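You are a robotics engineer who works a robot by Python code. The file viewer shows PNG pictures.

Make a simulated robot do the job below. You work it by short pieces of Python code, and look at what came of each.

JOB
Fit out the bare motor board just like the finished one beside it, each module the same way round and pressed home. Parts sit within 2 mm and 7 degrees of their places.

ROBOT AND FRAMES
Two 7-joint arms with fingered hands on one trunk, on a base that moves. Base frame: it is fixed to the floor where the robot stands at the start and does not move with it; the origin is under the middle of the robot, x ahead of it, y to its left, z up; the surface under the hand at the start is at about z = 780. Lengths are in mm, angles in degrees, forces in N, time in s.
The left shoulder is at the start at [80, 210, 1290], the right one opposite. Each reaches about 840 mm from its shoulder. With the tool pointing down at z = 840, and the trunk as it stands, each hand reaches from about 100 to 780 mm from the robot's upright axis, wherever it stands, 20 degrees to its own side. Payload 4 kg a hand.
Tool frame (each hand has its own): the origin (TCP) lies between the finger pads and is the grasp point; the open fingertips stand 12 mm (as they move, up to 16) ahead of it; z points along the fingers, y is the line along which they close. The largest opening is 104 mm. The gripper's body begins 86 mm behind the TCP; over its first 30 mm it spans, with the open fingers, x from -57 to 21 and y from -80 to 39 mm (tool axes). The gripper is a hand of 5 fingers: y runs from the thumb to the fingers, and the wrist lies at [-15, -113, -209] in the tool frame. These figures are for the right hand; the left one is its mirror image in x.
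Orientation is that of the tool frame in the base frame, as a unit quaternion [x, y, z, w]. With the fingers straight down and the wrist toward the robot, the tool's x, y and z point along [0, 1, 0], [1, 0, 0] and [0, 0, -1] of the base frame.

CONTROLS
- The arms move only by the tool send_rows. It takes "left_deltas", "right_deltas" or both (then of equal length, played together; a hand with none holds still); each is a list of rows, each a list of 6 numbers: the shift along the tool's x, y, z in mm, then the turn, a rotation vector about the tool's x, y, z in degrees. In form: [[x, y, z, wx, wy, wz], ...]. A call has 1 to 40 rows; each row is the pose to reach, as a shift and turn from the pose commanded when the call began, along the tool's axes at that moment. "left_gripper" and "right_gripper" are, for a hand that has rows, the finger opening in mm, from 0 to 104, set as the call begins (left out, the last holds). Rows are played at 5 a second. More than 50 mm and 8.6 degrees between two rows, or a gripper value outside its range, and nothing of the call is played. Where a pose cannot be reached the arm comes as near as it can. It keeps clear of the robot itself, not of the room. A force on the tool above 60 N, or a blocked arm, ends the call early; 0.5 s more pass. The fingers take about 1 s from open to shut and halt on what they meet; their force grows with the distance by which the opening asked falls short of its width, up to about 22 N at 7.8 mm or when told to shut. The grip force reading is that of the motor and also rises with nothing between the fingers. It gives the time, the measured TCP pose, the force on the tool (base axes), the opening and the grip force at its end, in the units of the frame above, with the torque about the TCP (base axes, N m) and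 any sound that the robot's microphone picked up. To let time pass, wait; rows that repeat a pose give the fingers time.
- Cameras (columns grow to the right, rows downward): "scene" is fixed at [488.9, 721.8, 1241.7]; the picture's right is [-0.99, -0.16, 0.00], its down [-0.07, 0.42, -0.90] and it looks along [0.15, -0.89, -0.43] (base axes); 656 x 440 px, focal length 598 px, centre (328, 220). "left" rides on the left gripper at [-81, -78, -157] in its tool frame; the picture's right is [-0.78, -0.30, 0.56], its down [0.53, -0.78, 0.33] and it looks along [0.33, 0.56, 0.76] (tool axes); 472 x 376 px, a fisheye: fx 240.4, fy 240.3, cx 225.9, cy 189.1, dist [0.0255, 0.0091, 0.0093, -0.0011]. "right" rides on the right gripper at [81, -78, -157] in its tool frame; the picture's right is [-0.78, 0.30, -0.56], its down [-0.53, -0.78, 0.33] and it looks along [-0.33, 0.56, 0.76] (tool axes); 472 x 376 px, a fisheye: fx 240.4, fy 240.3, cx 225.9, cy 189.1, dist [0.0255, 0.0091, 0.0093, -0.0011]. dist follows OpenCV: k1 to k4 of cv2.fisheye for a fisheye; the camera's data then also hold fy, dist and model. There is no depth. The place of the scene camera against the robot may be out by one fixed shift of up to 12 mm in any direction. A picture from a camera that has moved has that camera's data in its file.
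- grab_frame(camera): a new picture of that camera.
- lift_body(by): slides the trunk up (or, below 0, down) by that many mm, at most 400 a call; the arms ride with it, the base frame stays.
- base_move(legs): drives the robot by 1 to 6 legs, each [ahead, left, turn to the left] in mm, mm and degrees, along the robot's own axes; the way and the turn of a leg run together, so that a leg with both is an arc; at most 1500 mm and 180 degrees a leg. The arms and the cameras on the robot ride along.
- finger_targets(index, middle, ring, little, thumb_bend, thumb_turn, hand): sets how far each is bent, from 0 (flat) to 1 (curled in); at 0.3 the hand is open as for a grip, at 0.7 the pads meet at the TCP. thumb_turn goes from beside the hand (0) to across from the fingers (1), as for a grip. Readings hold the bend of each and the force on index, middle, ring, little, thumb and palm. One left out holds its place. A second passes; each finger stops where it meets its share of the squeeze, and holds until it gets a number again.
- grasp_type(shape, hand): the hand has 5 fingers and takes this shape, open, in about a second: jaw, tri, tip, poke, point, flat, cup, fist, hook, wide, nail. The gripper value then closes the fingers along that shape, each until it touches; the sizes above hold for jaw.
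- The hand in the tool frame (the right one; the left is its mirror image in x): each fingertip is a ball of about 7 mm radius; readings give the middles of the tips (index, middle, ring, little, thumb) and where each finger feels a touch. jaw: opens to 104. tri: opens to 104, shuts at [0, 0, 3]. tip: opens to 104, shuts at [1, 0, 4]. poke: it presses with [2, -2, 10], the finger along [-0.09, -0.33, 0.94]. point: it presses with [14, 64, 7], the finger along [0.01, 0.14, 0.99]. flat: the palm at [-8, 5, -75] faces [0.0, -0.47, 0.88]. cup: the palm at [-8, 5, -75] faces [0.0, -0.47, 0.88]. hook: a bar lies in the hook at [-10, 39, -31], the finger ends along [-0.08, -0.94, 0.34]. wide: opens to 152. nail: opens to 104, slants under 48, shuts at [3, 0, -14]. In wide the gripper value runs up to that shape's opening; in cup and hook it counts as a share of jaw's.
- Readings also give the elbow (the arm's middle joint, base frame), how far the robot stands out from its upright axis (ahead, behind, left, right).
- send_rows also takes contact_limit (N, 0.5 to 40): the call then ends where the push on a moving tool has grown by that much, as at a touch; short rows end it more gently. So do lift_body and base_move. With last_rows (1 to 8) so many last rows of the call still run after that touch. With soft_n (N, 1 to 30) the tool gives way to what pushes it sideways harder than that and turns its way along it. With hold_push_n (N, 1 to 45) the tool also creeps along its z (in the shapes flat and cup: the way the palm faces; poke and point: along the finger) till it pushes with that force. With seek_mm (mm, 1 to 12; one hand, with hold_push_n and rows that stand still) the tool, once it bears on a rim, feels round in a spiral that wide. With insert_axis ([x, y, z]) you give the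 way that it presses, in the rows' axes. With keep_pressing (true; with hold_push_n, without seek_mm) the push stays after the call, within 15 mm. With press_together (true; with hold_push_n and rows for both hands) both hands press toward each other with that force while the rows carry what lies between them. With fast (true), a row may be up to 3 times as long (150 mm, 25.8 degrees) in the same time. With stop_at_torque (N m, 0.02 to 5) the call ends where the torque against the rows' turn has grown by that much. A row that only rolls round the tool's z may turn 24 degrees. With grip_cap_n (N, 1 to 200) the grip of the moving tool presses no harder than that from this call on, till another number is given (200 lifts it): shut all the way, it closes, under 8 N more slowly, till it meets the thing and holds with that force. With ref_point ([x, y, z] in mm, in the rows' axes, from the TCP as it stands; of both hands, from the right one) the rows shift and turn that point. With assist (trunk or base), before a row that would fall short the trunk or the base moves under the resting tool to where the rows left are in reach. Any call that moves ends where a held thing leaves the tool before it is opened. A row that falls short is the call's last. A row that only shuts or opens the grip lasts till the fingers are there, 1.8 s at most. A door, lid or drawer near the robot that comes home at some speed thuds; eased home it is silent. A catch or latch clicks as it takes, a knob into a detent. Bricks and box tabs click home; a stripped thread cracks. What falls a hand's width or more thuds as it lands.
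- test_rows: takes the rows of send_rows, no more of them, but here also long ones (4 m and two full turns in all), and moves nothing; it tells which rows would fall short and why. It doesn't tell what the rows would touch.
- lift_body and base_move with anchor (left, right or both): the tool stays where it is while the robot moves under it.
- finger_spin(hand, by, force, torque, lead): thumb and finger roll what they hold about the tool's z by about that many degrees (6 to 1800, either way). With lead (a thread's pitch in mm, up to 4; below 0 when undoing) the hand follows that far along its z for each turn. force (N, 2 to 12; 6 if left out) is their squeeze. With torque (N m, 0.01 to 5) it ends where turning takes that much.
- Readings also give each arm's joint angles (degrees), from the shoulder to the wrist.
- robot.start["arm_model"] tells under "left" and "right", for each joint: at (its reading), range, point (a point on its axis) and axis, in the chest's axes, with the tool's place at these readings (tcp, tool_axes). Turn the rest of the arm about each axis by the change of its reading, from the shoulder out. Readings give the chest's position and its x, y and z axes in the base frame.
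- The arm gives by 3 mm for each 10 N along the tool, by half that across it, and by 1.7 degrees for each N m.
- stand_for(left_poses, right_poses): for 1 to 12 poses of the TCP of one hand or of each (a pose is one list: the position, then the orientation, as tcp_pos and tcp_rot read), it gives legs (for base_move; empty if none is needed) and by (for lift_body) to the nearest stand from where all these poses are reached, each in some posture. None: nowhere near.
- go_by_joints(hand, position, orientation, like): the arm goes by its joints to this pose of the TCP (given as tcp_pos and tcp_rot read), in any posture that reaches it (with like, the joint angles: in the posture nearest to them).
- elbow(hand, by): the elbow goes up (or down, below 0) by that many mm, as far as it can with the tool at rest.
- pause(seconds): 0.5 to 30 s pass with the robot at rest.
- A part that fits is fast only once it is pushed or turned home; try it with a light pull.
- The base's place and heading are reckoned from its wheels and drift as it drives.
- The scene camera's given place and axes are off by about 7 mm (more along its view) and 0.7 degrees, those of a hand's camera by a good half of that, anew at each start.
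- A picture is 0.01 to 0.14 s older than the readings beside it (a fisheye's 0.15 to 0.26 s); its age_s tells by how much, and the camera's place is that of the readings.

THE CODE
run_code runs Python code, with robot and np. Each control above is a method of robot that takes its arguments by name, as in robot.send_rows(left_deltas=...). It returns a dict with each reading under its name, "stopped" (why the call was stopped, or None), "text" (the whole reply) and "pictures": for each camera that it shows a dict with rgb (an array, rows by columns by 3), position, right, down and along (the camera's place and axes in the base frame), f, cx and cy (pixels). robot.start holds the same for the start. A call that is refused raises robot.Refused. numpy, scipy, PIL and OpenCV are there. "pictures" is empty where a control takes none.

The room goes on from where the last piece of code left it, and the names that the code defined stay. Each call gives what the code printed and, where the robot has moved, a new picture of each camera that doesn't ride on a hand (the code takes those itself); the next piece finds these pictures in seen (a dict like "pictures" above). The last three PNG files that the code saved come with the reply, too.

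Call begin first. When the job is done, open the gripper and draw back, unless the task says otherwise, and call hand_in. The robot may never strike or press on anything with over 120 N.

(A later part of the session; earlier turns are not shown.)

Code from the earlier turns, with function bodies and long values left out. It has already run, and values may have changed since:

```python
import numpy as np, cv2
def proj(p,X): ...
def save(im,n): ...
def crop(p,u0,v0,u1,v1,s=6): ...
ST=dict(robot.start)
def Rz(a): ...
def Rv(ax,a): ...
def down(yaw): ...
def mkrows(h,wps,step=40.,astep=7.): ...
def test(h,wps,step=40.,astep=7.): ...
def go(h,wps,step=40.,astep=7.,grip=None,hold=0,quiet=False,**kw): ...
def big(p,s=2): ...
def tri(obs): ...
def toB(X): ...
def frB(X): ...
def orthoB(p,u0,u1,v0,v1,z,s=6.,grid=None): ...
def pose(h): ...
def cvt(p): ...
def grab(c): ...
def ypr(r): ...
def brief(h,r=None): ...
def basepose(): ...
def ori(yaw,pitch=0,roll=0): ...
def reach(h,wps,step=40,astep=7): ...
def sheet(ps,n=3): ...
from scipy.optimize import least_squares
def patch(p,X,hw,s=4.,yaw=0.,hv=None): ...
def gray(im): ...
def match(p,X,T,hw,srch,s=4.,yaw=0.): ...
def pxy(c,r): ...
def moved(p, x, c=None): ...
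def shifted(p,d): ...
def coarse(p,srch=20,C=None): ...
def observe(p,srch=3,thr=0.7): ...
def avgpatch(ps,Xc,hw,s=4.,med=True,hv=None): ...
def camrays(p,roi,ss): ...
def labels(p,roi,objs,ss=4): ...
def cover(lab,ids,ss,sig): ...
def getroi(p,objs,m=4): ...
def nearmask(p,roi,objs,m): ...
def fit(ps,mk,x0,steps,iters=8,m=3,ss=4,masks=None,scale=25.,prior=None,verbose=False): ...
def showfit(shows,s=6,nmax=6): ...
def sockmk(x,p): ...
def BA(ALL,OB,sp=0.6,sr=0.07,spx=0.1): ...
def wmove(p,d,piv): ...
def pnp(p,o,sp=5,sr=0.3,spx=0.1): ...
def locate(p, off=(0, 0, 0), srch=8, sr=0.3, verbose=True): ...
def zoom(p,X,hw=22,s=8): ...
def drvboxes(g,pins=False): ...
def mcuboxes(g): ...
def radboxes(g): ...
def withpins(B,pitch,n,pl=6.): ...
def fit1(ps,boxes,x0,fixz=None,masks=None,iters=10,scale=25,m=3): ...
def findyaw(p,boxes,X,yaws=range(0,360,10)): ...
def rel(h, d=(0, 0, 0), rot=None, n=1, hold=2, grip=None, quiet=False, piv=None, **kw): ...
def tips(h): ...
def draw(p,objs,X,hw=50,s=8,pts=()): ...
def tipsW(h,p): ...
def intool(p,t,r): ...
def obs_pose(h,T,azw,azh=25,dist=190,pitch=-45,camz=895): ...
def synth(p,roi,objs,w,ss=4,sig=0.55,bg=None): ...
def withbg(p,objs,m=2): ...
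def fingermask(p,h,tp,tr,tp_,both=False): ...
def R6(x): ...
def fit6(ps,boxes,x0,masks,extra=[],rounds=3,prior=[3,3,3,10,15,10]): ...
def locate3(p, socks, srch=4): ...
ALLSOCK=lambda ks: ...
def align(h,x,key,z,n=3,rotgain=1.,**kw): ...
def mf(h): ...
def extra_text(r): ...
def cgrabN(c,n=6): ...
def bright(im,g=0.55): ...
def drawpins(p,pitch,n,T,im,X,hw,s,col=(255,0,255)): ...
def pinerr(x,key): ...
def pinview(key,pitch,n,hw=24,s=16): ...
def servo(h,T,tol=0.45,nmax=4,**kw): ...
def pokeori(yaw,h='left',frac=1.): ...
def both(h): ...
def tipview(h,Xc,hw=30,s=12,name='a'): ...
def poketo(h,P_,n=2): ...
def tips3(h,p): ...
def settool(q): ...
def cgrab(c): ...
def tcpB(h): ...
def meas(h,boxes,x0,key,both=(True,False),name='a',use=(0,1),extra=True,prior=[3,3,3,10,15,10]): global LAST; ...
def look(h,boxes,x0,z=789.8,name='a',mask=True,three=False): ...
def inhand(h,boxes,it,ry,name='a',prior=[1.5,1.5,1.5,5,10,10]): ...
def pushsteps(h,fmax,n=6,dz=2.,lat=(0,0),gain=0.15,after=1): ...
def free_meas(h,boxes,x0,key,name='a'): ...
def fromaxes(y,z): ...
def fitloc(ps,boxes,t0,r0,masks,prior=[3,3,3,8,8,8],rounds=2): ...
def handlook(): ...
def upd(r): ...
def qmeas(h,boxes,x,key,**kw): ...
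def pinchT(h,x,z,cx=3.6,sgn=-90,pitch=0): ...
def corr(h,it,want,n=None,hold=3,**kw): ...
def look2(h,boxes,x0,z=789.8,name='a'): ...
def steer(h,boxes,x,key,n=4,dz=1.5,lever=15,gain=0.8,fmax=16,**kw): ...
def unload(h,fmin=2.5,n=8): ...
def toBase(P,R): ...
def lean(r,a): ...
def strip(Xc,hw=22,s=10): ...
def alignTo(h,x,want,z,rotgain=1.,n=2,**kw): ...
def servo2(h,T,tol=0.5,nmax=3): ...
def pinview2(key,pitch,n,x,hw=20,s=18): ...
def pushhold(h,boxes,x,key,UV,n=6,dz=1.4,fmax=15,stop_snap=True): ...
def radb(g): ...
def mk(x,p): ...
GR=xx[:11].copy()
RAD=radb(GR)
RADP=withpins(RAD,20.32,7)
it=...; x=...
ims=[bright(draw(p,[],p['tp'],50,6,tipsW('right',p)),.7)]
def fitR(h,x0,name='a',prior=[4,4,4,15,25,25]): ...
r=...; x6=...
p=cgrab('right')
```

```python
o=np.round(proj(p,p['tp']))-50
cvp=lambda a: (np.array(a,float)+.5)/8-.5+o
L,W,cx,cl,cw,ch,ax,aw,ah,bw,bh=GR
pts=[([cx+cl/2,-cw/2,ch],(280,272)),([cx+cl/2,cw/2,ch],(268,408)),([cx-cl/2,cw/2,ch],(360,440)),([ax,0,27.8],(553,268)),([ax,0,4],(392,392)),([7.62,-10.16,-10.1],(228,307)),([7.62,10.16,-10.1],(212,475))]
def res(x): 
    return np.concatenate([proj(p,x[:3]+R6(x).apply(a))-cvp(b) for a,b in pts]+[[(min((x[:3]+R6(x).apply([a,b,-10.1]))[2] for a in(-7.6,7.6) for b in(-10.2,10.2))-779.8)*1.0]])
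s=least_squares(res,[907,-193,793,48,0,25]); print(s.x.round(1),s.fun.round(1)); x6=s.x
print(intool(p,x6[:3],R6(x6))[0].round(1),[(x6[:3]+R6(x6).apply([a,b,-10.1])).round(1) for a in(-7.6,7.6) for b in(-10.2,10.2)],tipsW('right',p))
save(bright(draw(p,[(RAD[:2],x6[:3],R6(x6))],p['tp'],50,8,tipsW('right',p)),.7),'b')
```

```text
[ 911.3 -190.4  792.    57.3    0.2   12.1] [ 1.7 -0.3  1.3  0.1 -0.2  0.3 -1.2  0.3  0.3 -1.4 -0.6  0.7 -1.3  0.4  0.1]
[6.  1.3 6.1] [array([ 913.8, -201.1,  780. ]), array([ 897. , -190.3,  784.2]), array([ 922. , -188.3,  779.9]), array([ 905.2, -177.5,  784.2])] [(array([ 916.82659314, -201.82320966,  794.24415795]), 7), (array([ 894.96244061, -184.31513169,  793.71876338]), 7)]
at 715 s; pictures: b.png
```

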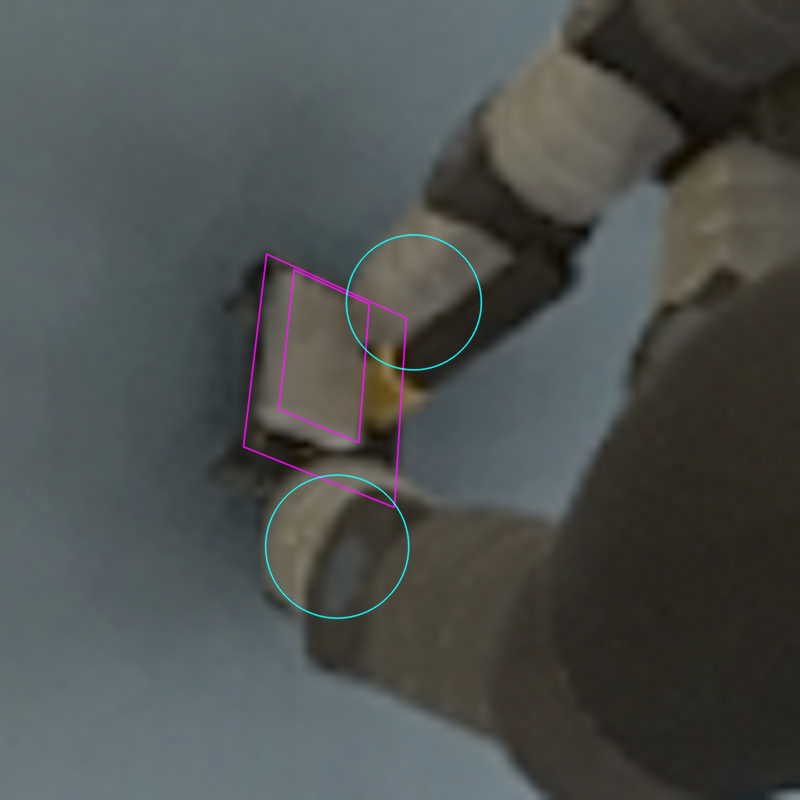

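```python
rel('right',[0,0,1.0],n=1,hold=1,quiet=True)
for g_ in(19,23,28,36):
    r=rel('right',[0,0,0],n=1,hold=2,grip=g_,quiet=True); print(g_,ST['right_width'],ST['right_finger forces'],extra_text(r))
rel('right',[0,0,8],n=2,hold=4)
p=cgrab('right'); save(bright(draw(p,[],p['tp'],50,8,tipsW('right',p)),.7),'b')
x,it,p=look('right',RADP,[909,-189,55])
```

```text
19 18.7 [1.7, 0.1, 0.0, 0.1, 0.0, 0.0] []
23 25.6 [0.2, 0.0, 0.0, 0.0, 0.0, 0.0] []
28 27.9 [0.1, 0.1, 0.0, 0.0, 0.0, 0.0] []
36 34.6 [0.0, 0.1, 0.0, 0.0, 0.1, 0.1] []
right pos [ 905.3 -193.4  804.8] ypr [-40.   -2.2   0.1] F [ 0.1  0.5 -0.2] w 34.6 gf 0.0 ff [0.0, 0.0, 0.0, 0.0, 0.0, 0.0] J [-14.  53.  40.  38. -55. -52.  40.] stopped: None
module [ 907.28 -188.94   58.09] rms 4.4 in tool [ 4.99 -2.02 14.31] rel yaw 98.1
at 721 s; pictures: scene, b.png, a.png
```

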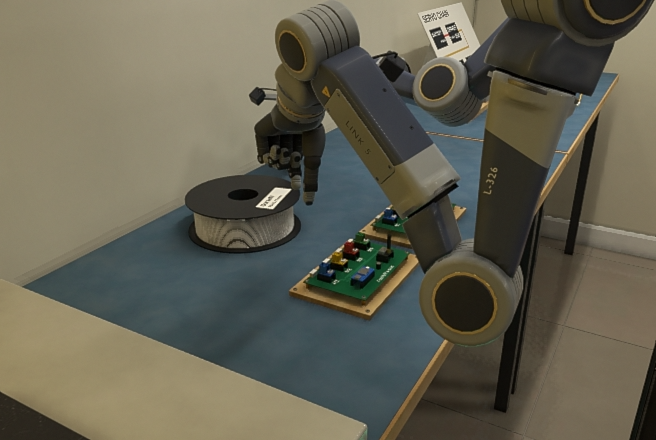

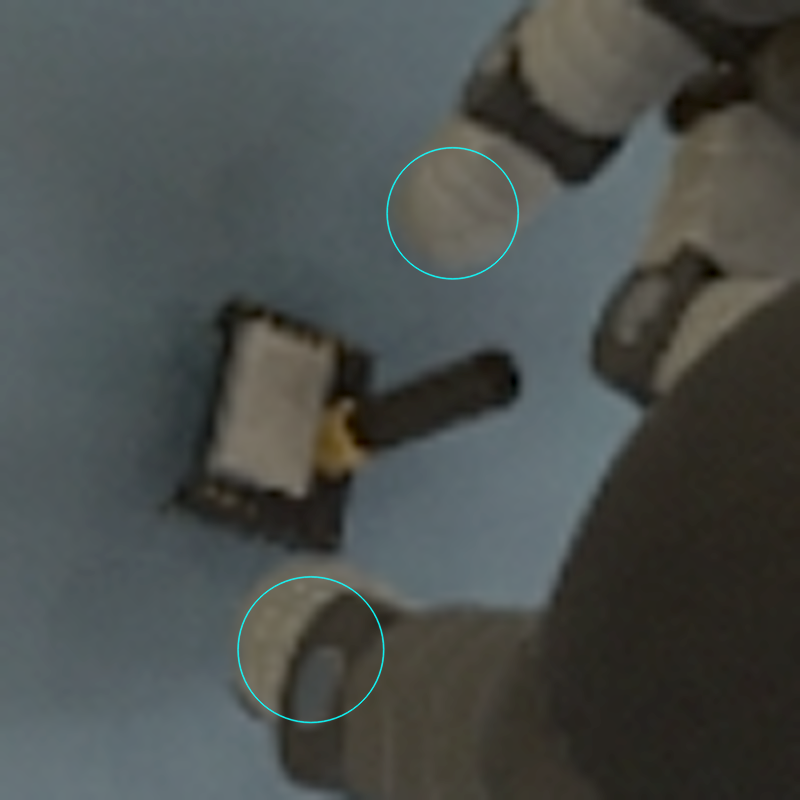

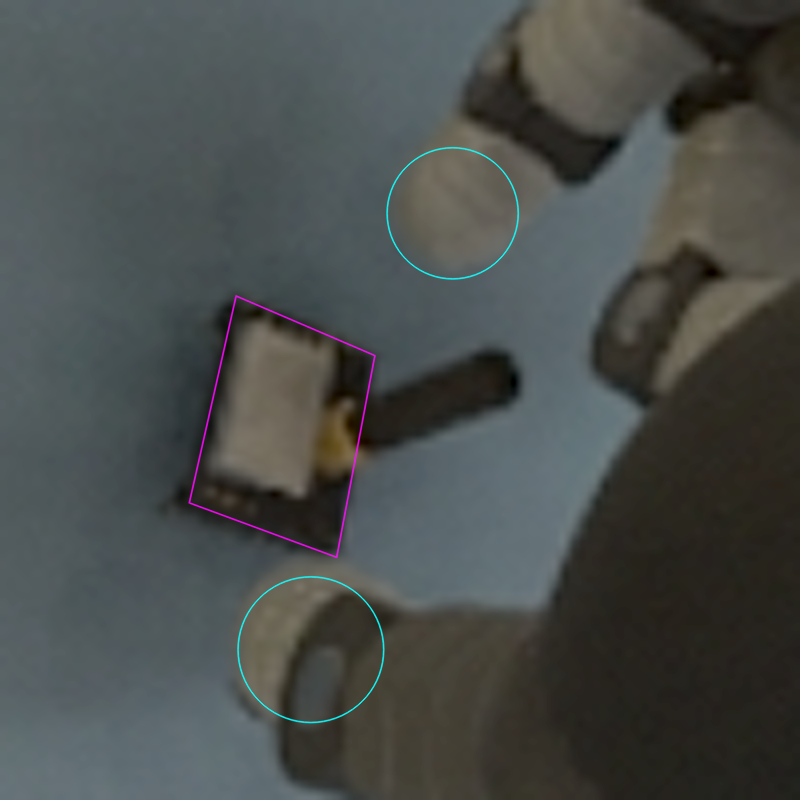

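```python
p0,r0=pose('right'); rn=ori(x[2]-90.5,0)
go('right',[(p0+r0.apply([it[0]-0.6,it[1]+0.8,0]),rn)],astep=4,hold=4,quiet=True)
x,it,p=look('right',RADP,x)
corr('right',it,[0.6,-0.8,5.0],n=2,hold=4)
x,it,p=look('right',RADP,x)
def touchdown(h,n=6,dz=1.0,lat=(0,0,0)):
    for i in range(n):
        rel(h,[0,0,-dz],n=1,hold=2,quiet=True); ff=ST[h+'_finger forces']; print(' z',pose(h)[0][2].round(1),ff,mf(h))
        if max(ff[0],ff[4])>0.5: break
p0,r0=pose('right'); rel('right',r0.apply([it[0]-0.6,it[1]+0.8,0]),n=1,hold=1,quiet=True)
touchdown('right')
x,it,p=look('right',RADP,x); print(tips('right'))
```

```text
module [ 906.61 -188.19   58.22] rms 4.6 in tool [ 1.59 -0.82 13.73] rel yaw 90.6
right pos [ 906.7 -189.3  795.5] ypr [-32.4  -0.3  -0.1] F [-1.3  0.3  1.4] w 35.1 gf 0.0 ff [0.0, 0.8, 0.0, 0.0, 0.0, 0.1] J [-13.  54.  41.  37. -50. -50.  29.] stopped: None
module [ 906.98 -189.22   58.25] rms 5.2 in tool [0.03 0.17 6.04] rel yaw 90.7
 z 795.0 [0.0, 0.2, 0.1, 0.0, 0.0, 0.0] [-0.1  0.1  0.1]
 z 794.6 [0.0, 0.2, 0.0, 0.0, 0.0, 0.0] [-0.1 -0.5  0.2]
 z 793.4 [0.0, 0.0, 0.0, 0.0, 0.0, 0.0] [0.4 0.2 0.1]
 z 793.5 [0.1, 0.0, 0.1, 0.0, 0.0, 0.0] [-0.2  0.1  0.2]
 z 791.6 [0.9, 0.0, 0.0, 0.1, 0.1, 0.0] [-0.3 -0.1  0.7]
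module [ 907.45 -188.23   59.55] rms 7.8 in tool [ 1.18 -1.47  0.85] rel yaw 92.0
[[ -0.1  24.7   4.4]
 [ -0.6 -25.8   3.2]]
at 729 s; pictures: scene, a.png
```

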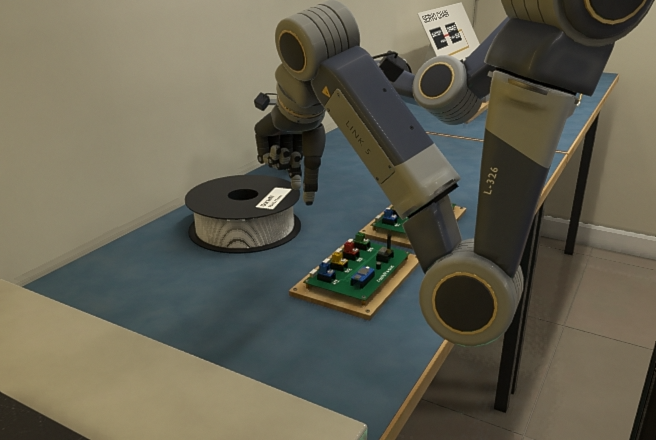

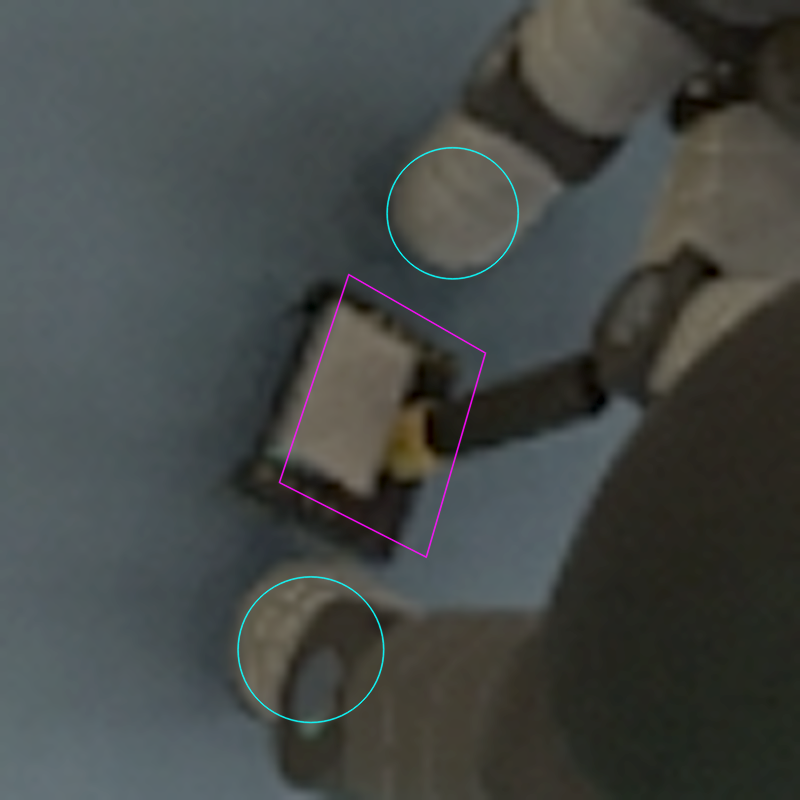

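```python
print(np.array(ST['right_fingertips']),ST['right_bend'])
rel('right',[0,0,12],n=3,hold=4)
x,it,p=look('right',RADP,[908.5,-186.5,58])
rn=lean(ori(x[2]-90.5,0),-9); print(rn.apply([0,0,-1]).round(2))
T=np.array([*x[:2],791.5])-Rz(x[2]).apply([2.5,0,0])
print(reach('right',[(T+[0,0,14],rn),(T,rn)]))
```

```text
[[ -0.1  24.7   4.4]
 [ -7.7  -2.9 -47.4]
 [-25.   -6.8 -54.7]
 [-36.3  -8.  -61.5]
 [ -0.6 -25.8   3.2]] [0.56, 0.93, 0.95, 0.96, 0.56, 1.0]
right pos [ 907.3 -190.6  803.8] ypr [-32.3  -0.3  -0.2] F [-0.4 -0.6 -0.1] w 35.6 gf 0.0 ff [0.0, 0.0, 0.0, 0.1, 0.0, 0.1] J [-13.  54.  41.  38. -49. -51.  28.] stopped: None
module [ 906.77 -184.87   57.18] rms 4.2 in tool [ 3.81 -3.55 12.93] rel yaw 89.5
[0.09 0.13 0.99]
(True, 'every row is in reach\nright fingertips at the last pose, as now bent (base frame): [[794.0, -516.0, 788.0], [778.0, -492.0, 839.0], [764.0, -499.0, 850.0], [755.0, -504.0, 859.0], [765.0, -474.0, 789.0]]')
at 730 s; pictures: scene, a.png
```

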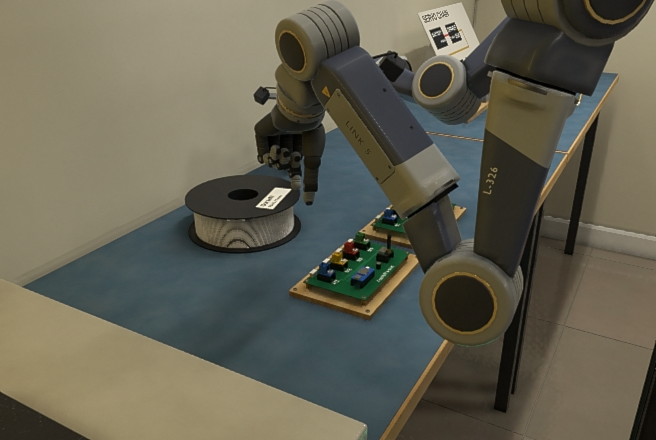

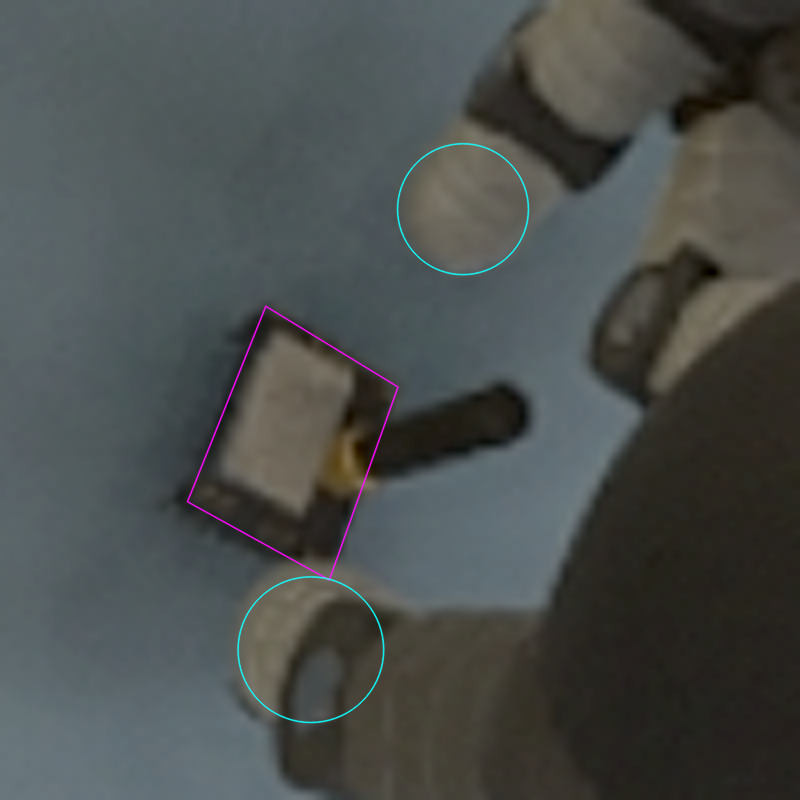

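```python
rn=lean(ori(x[2]-90.5,0),-12)
p0,r0=pose('right')
def tgt(x,p,z,dx=-2.5):
    c=np.array([*x[:2],z])+Rz(x[2]).apply([dx,0,0])   # where the middle of the fingertips should be
    return c-rn.apply([0,-0.8,3.7])-p['tp']
go('right',[(p0+tgt(x,p,800),rn)],astep=4,hold=4,contact_limit=8)
x,it,p=look('right',RADP,x)
rel('right',tgt(x,p,791),n=2,hold=4)
x,it,p=look('right',RADP,x); d=tgt(x,p,790); print(d.round(2))
rel('right',[d[0],d[1],0],n=1,hold=1,quiet=True)
touchdown('right')
x,it,p=look('right',RADP,x); print(tips('right'),tgt(x,p,787).round(2))
```

```text
right pos [ 906.7 -187.6  805.3] ypr [-33.4   0.1 -11.5] F [-0.3 -0.9 -0.9] w 35.6 gf 0.0 ff [0.0, 0.0, 0.0, 0.0, 0.0, 0.0] J [-11.  59.  34.  25. -61. -56.  40.] stopped: None
module [ 907.78 -186.75   56.54] rms 5.4 in tool [ 4.55 -0.81 14.42] rel yaw 89.8
right pos [ 906.7 -188.3  794.2] ypr [-33.4   0.1 -11.5] F [-0.6  0.4  2.1] w 35.4 gf 0.1 ff [0.1, 1.4, 0.1, 0.1, 0.0, 0.1] J [-10.  59.  33.  23. -62. -55.  42.] stopped: None
module [ 908.09 -183.99   57.14] rms 6.4 in tool [ 3.4  -1.67  2.92] rel yaw 90.4
[-0.16  1.32  0.28]
 z 794.6 [0.1, 2.0, 0.0, 0.0, 0.1, 0.0] [0.4 0.  1.5]
 z 793.6 [0.2, 2.6, 0.0, 0.1, 0.0, 0.0] [ 0.2 -0.1  2.9]
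 z 792.6 [2.6, 0.2, 0.0, 0.0, 0.0, 0.0] [ 1.  -0.1  3.5]
module [ 906.96 -182.83   65.24] rms 8.4 in tool [ 3.84 -1.16  0.79] rel yaw 98.6
[[ -0.8  25.7   3.7]
 [ -0.6 -25.8   3.2]] [ 1.06  1.58 -0.73]
at 736 s; pictures: scene, a.png
```

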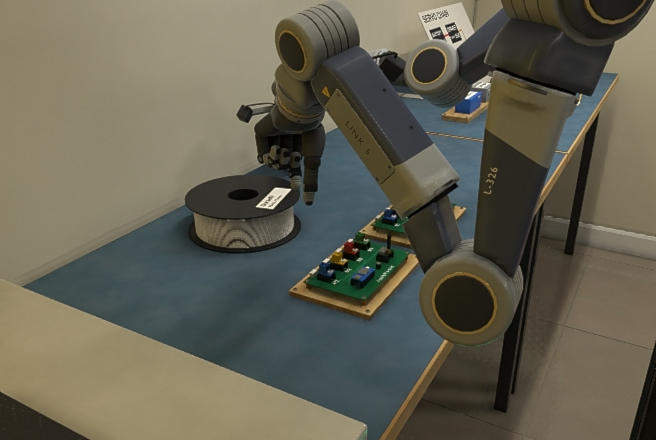

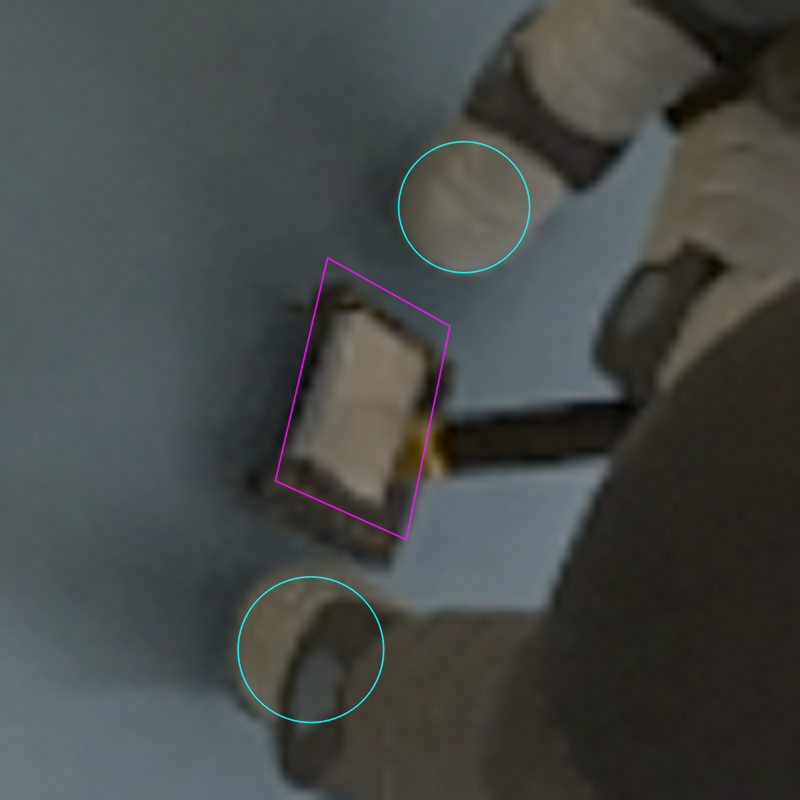

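```python
r=rel('right',[0,0,6],n=5,hold=2); print(extra_text(r))
p=cgrab('right'); im=bright(draw(p,[],p['tp'],50,8,tipsW('right',p)),.7)
r=rel('right',[0,0,12],n=3,hold=4); print(extra_text(r))
save(im,'b')
x,it,p=look('right',RADP,[907,-185.5,57])
```

```text
right pos [ 906.3 -185.   796.8] ypr [-33.4   0.1 -11.5] F [-0.5  0.2 -0.6] w 34.8 gf 0.2 ff [0.0, 0.0, 0.1, 0.0, 0.1, 0.0] J [-11.  59.  33.  23. -62. -56.  41.] stopped: None
[]
right pos [ 906.2 -185.5  810.6] ypr [-33.4   0.1 -11.5] F [-0.2  0.7  0.1] w 34.8 gf 0.1 ff [0.1, 0.0, 0.1, 0.0, 0.0, 0.0] J [-12.  59.  34.  26. -61. -57.  39.] stopped: None
[]
module [ 906.61 -183.28   57.31] rms 8.1 in tool [ 5.75 -0.26 17.69] rel yaw 90.6
at 739 s; pictures: scene, b.png, a.png
```

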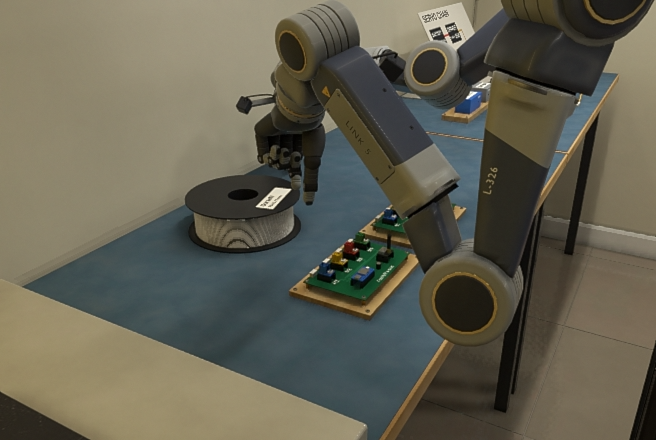

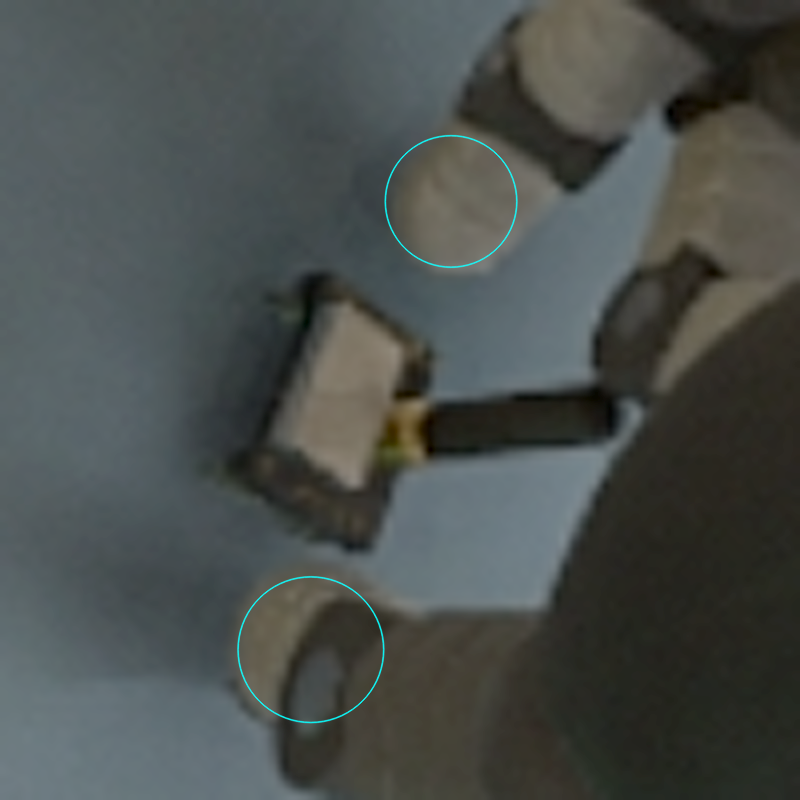

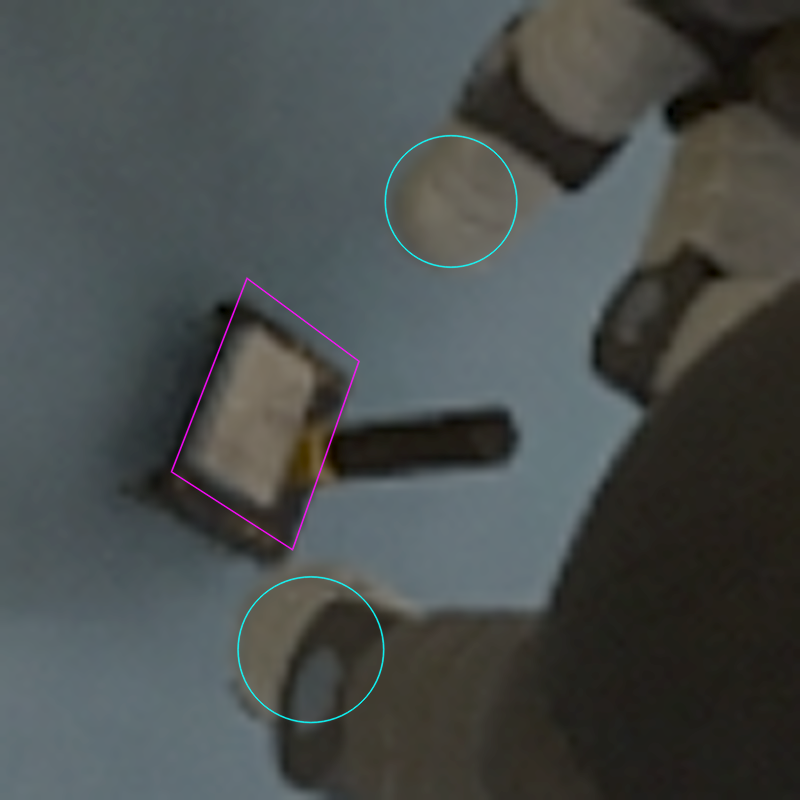

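```python
p=cgrab('right'); ms=[fingermask(p,'right',p['tp'],p['tr'],tips('right'),True)]
best=[]
for du in(-4,-2,0):
    for dv in(0,2,4):
        xx_,sd,rms,sh=fit1([p],RADP,[906.6+du,-183.3+dv,57],fixz=789.8,masks=ms,iters=6); best.append((round(rms,1),xx_.round(1).tolist()))
print(sorted(best)[:3])
x=np.array(sorted(best)[0][1])
x6=fitR('right',[*x[:2],789.8,x[2],0,0])
save(bright(draw(p,[(RAD[:2]+RAD[-3:-2],np.array([*x[:2],789.8]),Rz(x[2]))],p['tp'],50,8,tipsW('right',p)),.7),'b')
```

```text
[(np.float64(5.4), [904.7, -181.7, 56.7]), (np.float64(5.4), [904.7, -181.7, 56.7]), (np.float64(5.6), [904.7, -181.5, 56.2])]
radio [ 904.7 -182.3  789.2   57.4    0.8   -0.9] rms 5.1 lowest pin 778.9 in tool [ 5.6 -2.4 18.3]
at 739 s; pictures: a.png, b.png
```

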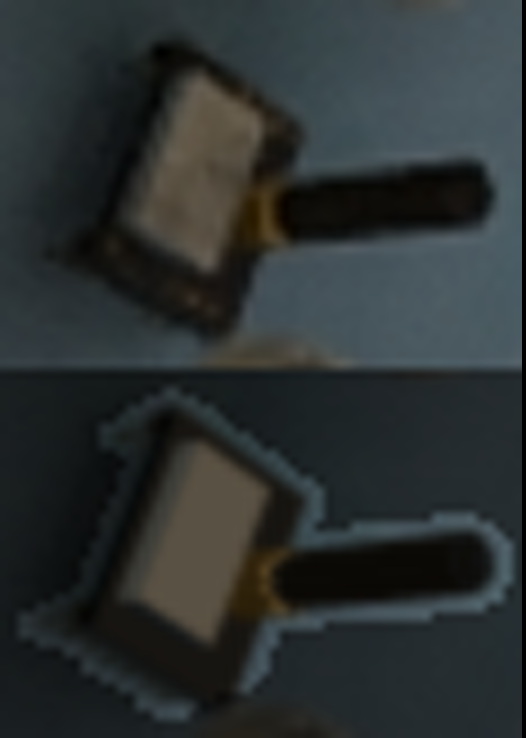

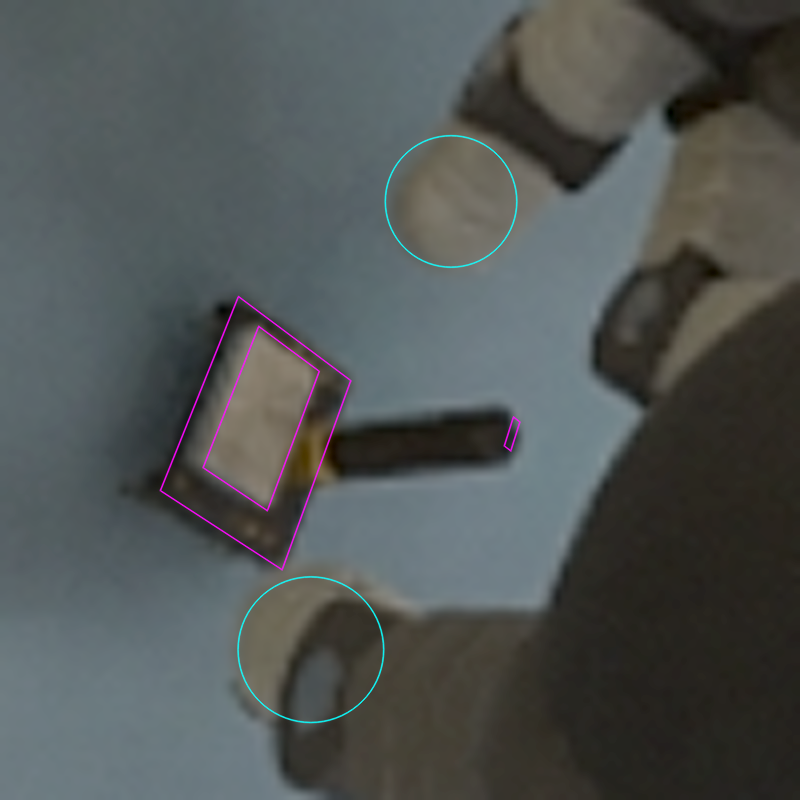

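```python
rn=lean(ori(x[2]-90.5,0),15); print(rn.apply([0,0,-1]).round(2))
p0,r0=pose('right')
go('right',[(p0+[0,0,8],r0),(p0+tgt(x,p,812),rn)],astep=5,hold=4)
def lookR(h,x,name='a'):
    x1,it,p=look(h,RADP,x,name=name); return x1,it,p
x,it,p=lookR('right',x)
rel('right',tgt(x,p,799),n=2,hold=4)
x,it,p=lookR('right',x)
rel('right',tgt(x,p,791),n=2,hold=4)
x,it,p=lookR('right',x); d=tgt(x,p,790); print(d.round(2))
```

```text
[-0.14 -0.22  0.97]
right pos [ 903.3 -185.8  816.7] ypr [-33.8  -0.1  14.3] F [-0.7 -0.3  0.1] w 34.8 gf 0.0 ff [0.0, 0.0, 0.0, 0.0, 0.1, 0.0] J [-16.  50.  50.  51. -32. -49.  17.] stopped: None
module [ 904.24 -183.12   57.26] rms 4.5 in tool [-3.48 -0.1  26.22] rel yaw 91.0
right pos [ 904.7 -185.9  804.2] ypr [-33.7   0.1  15. ] F [0.7 0.4 0.3] w 34.8 gf 0.1 ff [0.0, 0.0, 0.0, 0.1, 0.0, 0.0] J [-15.  49.  50.  49. -31. -47.  17.] stopped: None
module [ 904.57 -183.37   57.48] rms 4.6 in tool [-0.16 -0.41 13.04] rel yaw 91.3
right pos [ 904.6 -188.2  794.9] ypr [-33.7   0.1  15. ] F [-0.5 -0.6  0.1] w 34.8 gf 0.0 ff [0.0, 0.0, 0.1, 0.0, 0.1, 0.1] J [-15.  49.  50.  47. -31. -46.  18.] stopped: None
module [ 905.68 -183.46   57.35] rms 4.8 in tool [ 3.36 -1.65  5.31] rel yaw 91.0
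[-0.04  1.41 -0.49]
at 744 s; pictures: scene, a.png
```

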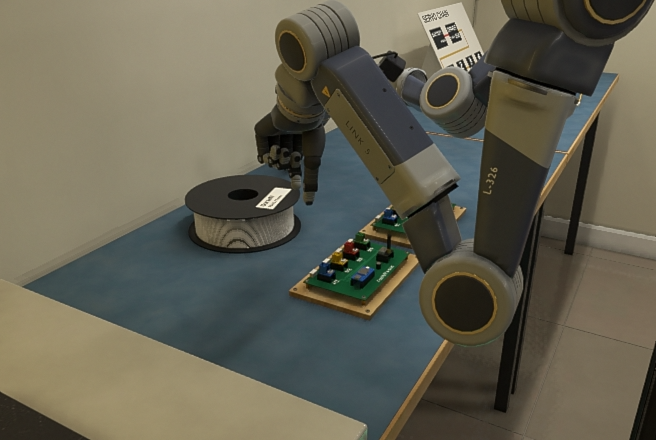

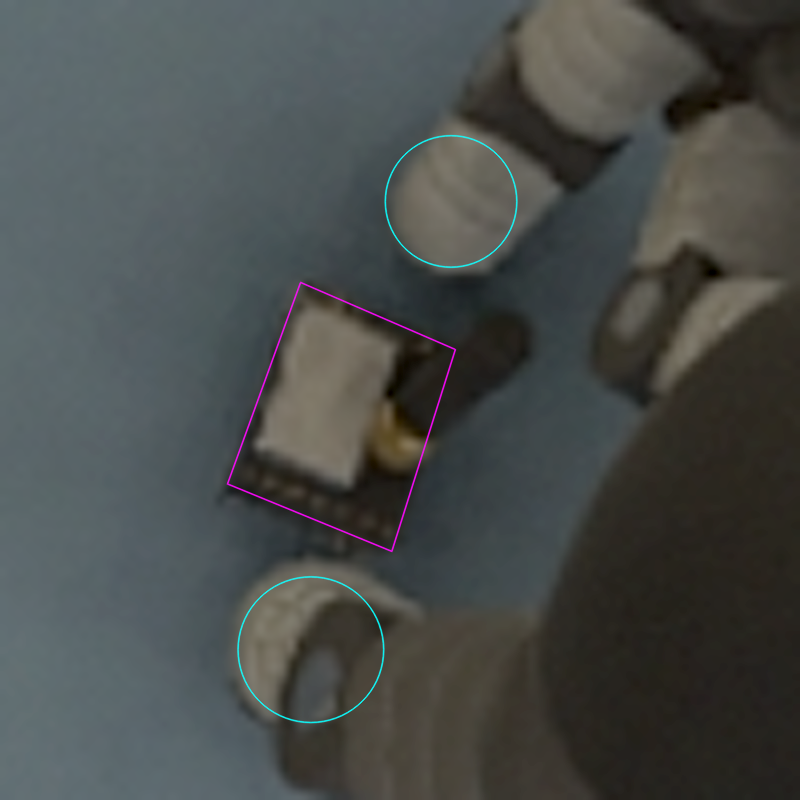

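```python
rel('right',[d[0]+0.4,d[1]+0.6,0],n=1,hold=1,quiet=True)
touchdown('right')
rel('right',[0,0,0.5],n=1,hold=10,grip=0,grip_cap_n=5)
print(tips('right'),ST.get('right_touch'))
x,it,p=look('right',RADP,x)
r=rel('right',[0,0,7],n=3,hold=6); print(extra_text(r),ST.get('right_touch'))
x6=fitR('right',[*x[:2],796,x[2],0,0],name='c')
p=cgrab('right'); save(bright(draw(p,[],p['tp'],50,8,tipsW('right',p)),.7),'b')
```

```text
z 796.8 [0.0, 0.0, 0.1, 0.0, 0.0, 0.1] [ 0.1 -0.1  0.4]
 z 793.0 [0.0, 0.0, 0.0, 0.1, 0.0, 0.0] [-0.3  0.3 -0.6]
 z 792.4 [0.0, 0.1, 0.0, 0.1, 0.0, 0.0] [ 0.3 -0.7  0.2]
 z 792.0 [0.2, 0.0, 0.1, 0.0, 1.4, 0.2] [-0.3 -0.1  1.3]
right pos [ 904.2 -184.7  792.1] ypr [-33.7   0.1  15. ] F [-0.5  0.2  0.5] w 22.0 gf 2.6 ff [3.3, 0.1, 0.1, 0.0, 3.5, 0.1] J [-15.  49.  50.  47. -31. -45.  18.] stopped: None
[[ -0.2  15.7   4.2]
 [ -0.1 -19.4   2. ]] [[-0.4, 11.4, 5.2], None, None, None, [-1.6, -14.0, 4.4]]
module [ 905.99 -182.06   57.24] rms 5.3 in tool [ 2.12 -0.14  1.95] rel yaw 91.0
right pos [ 904.3 -184.3  798.9] ypr [-33.7   0.1  15. ] F [ 0.4  0.3 -0.3] w 22.1 gf 2.9 ff [2.6, 0.1, 0.0, 0.0, 2.5, 0.1] J [-15.  49.  50.  48. -31. -46.  18.] stopped: None
[] [[-0.2, 11.1, 3.8], None, None, None, [0.6, -13.0, 2.8]]
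radio [ 904.1 -182.5  797.9   57.7   -0.2    1.1] rms 6.0 lowest pin 787.5 in tool [ 2.4 -1.3  1.7]
at 752 s; pictures: scene, a.png, c.png, b.png
```

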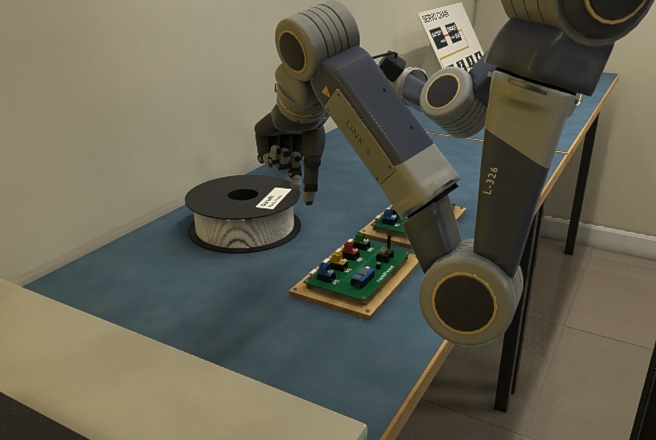

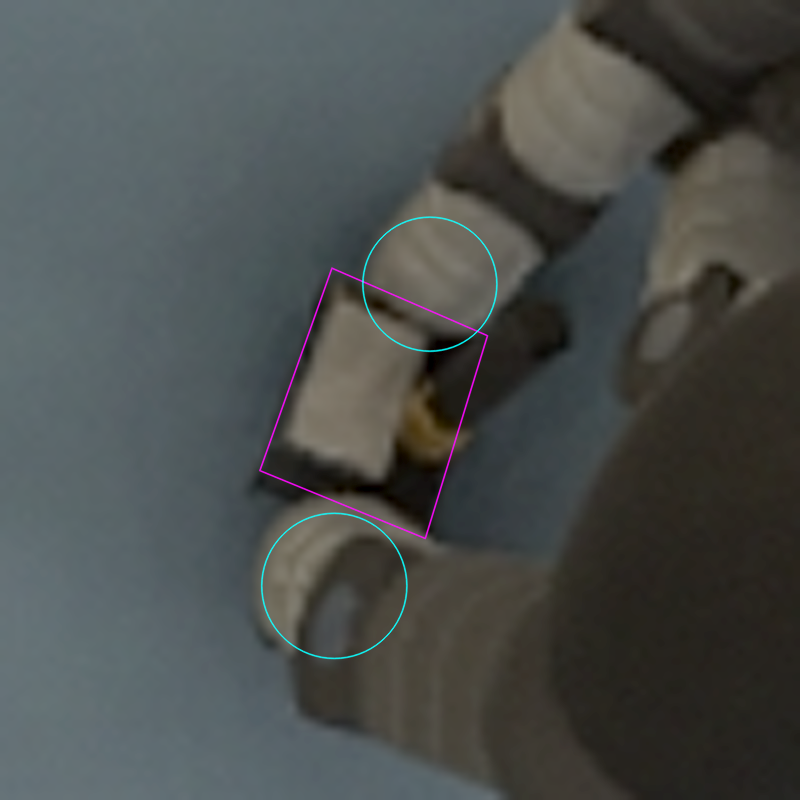

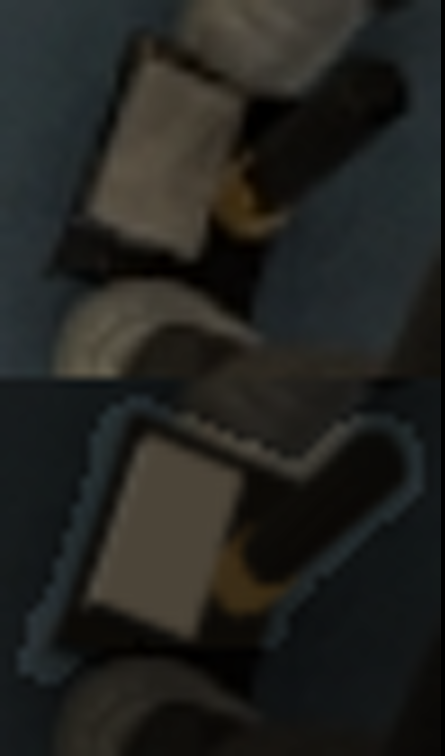

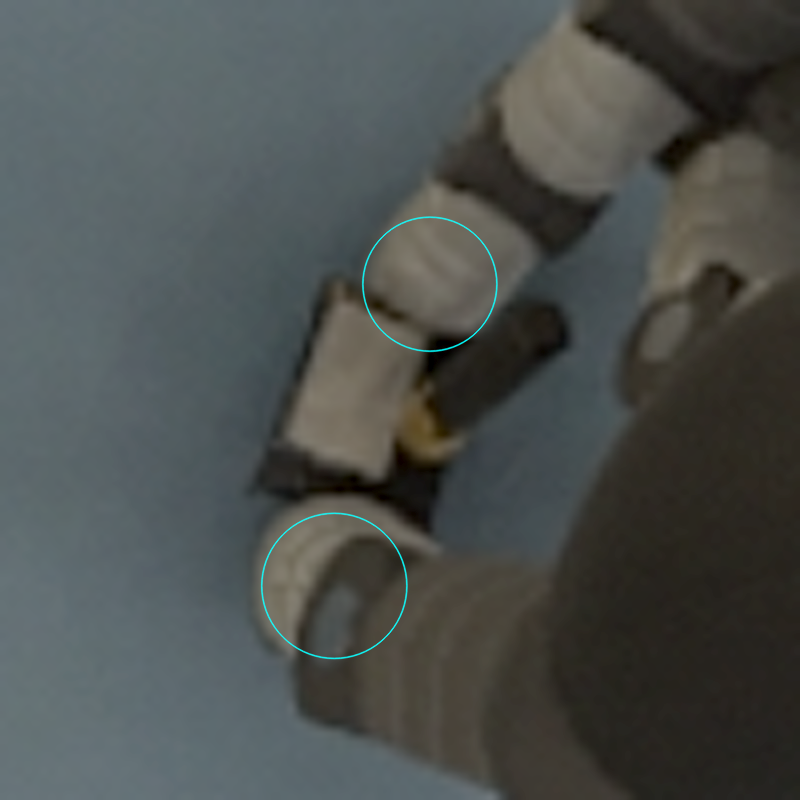

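```python
r=rel('right',[0,0,0],n=1,hold=8,grip=0,grip_cap_n=5); print(ST.get('right_touch'))
x6=fitR('right',x6,name='c')
r=rel('right',[-40,-10,5],n=4,hold=4); print(ST.get('right_touch'),extra_text(r))
x6=fitR('right',x6+[-40,-10,5,0,0,0],name='a')
```

```text
right pos [ 904.2 -184.3  798.8] ypr [-33.7   0.1  15. ] F [-0.  -0.2 -0.3] w 22.1 gf 3.5 ff [2.6, 0.1, 0.1, 0.0, 2.4, 0.0] J [-15.  49.  50.  48. -31. -46.  18.] stopped: None
[[0.3, 10.8, 3.7], None, None, None, [-0.3, -13.5, 3.4]]
radio [ 903.4 -181.5  800.2   57.5    0.2    1.5] rms 6.2 lowest pin 789.9 in tool [ 3.4 -2.4 -0.5]
right pos [ 865.8 -196.   803.7] ypr [-33.7   0.1  15. ] F [-0.3 -0.  -0.4] w 22.1 gf 3.3 ff [2.4, 0.0, 0.0, 0.0, 2.5, 0.0] J [-20.  42.  51.  62. -25. -52.  13.] stopped: None
[[0.4, 11.8, 3.6], None, None, None, [-0.5, -13.3, 3.3]] []
radio [ 863.7 -192.   803.5   57.4   -0.2    1.1] rms 5.7 lowest pin 793.1 in tool [ 3.3 -2.3 -0.3]
at 756 s; pictures: scene, c.png, a.png
```

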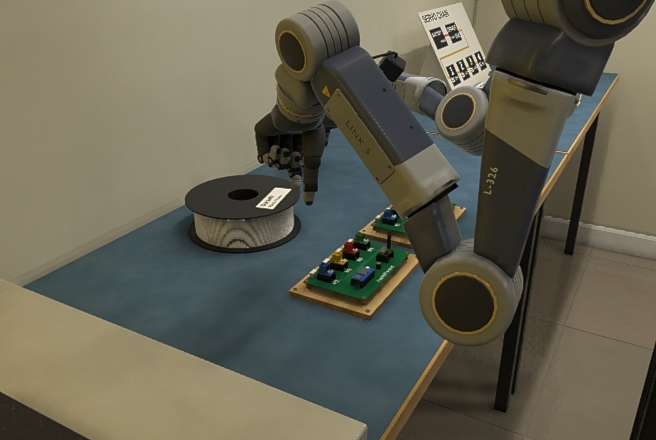

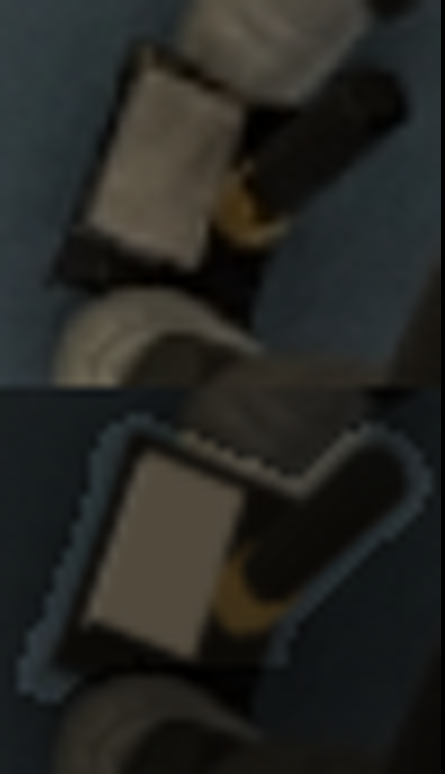

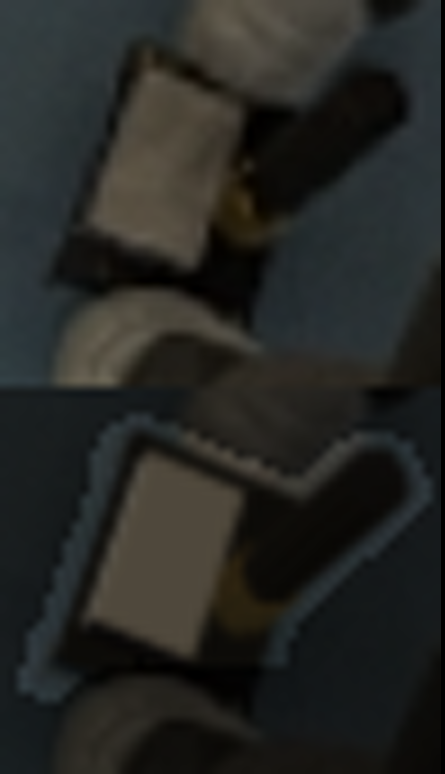

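```python
p0,r0=pose('right')
go('right',[([700,-225,807],r0)],step=16,hold=2)
r=upd(robot.lift_body(by=80,anchor='right')); brief('right'); print(extra_text(r),ST.get('right_touch'))
rs=lean(ori(-42),15)
print(reach('right',[([545,-222,807],rs),([545,-222,790],rs)]))
print(reach('left',[([560,0,950],ori(-45)),([545,-222,880],ori(-42)),([545,-222,791],ori(-42)),([545,-222,860],ori(-42)),([523,-102,860],ori(-90)),([523,-102,812],ori(-90))]))
x6=fitR('right',[*(pose('right')[0]+[-1,3,-1]),57,0,0])
```

```text
right pos [ 698.1 -222.9  808.5] ypr [-33.7   0.1  15. ] F [-0.2  0.3  0. ] w 22.7 gf 3.1 ff [2.6, 0.0, 0.1, 0.0, 2.5, 0.0] J [-39.   9.  60. 100.  -3. -65.  16.] stopped: None
right pos [ 697.7 -221.1  809. ] ypr [-33.7   0.1  15. ] F [-0.6  0.7 -0.1] w 21.3 gf 2.9 ff [2.4, 0.0, 0.0, 0.0, 2.5, 0.0] J [-44.   4.  62.  88.  -1. -50.  20.] stopped: None
[] [[0.5, 10.9, 3.5], None, None, None, [-0.2, -12.9, 2.8]]
(True, 'every row is in reach\nright fingertips at the last pose, as now bent (base frame): [[440.0, -415.0, 786.0], [411.0, -409.0, 840.0], [394.0, -414.0, 842.0], [383.0, -419.0, 844.0], [424.0, -384.0, 787.0]]')
(False, 'left hand would fall short: row 11, 12, 13, 14, 15, 16, 17, 18, 19, 20 (row 11: the arm would meet the other arm; short by 6.0 mm and 0.0 degrees; another posture of the arm reaches the last pose; with assist the robot looks for a place from which the rows are in reach)\nleft fingertips at the last pose, as now bent (base frame): [[442.0, -305.0, 807.0], [461.0, -280.0, 858.0], [477.0, -283.0, 866.0], [488.0, -286.0, 873.0], [461.0, -256.0, 808.0]]')
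radio [ 698.8 -217.7  808.8   57.     0.1    0.2] rms 5.2 lowest pin 798.7 in tool [ 3.2 -2.   0.2]
at 760 s; pictures: scene, a.png
```

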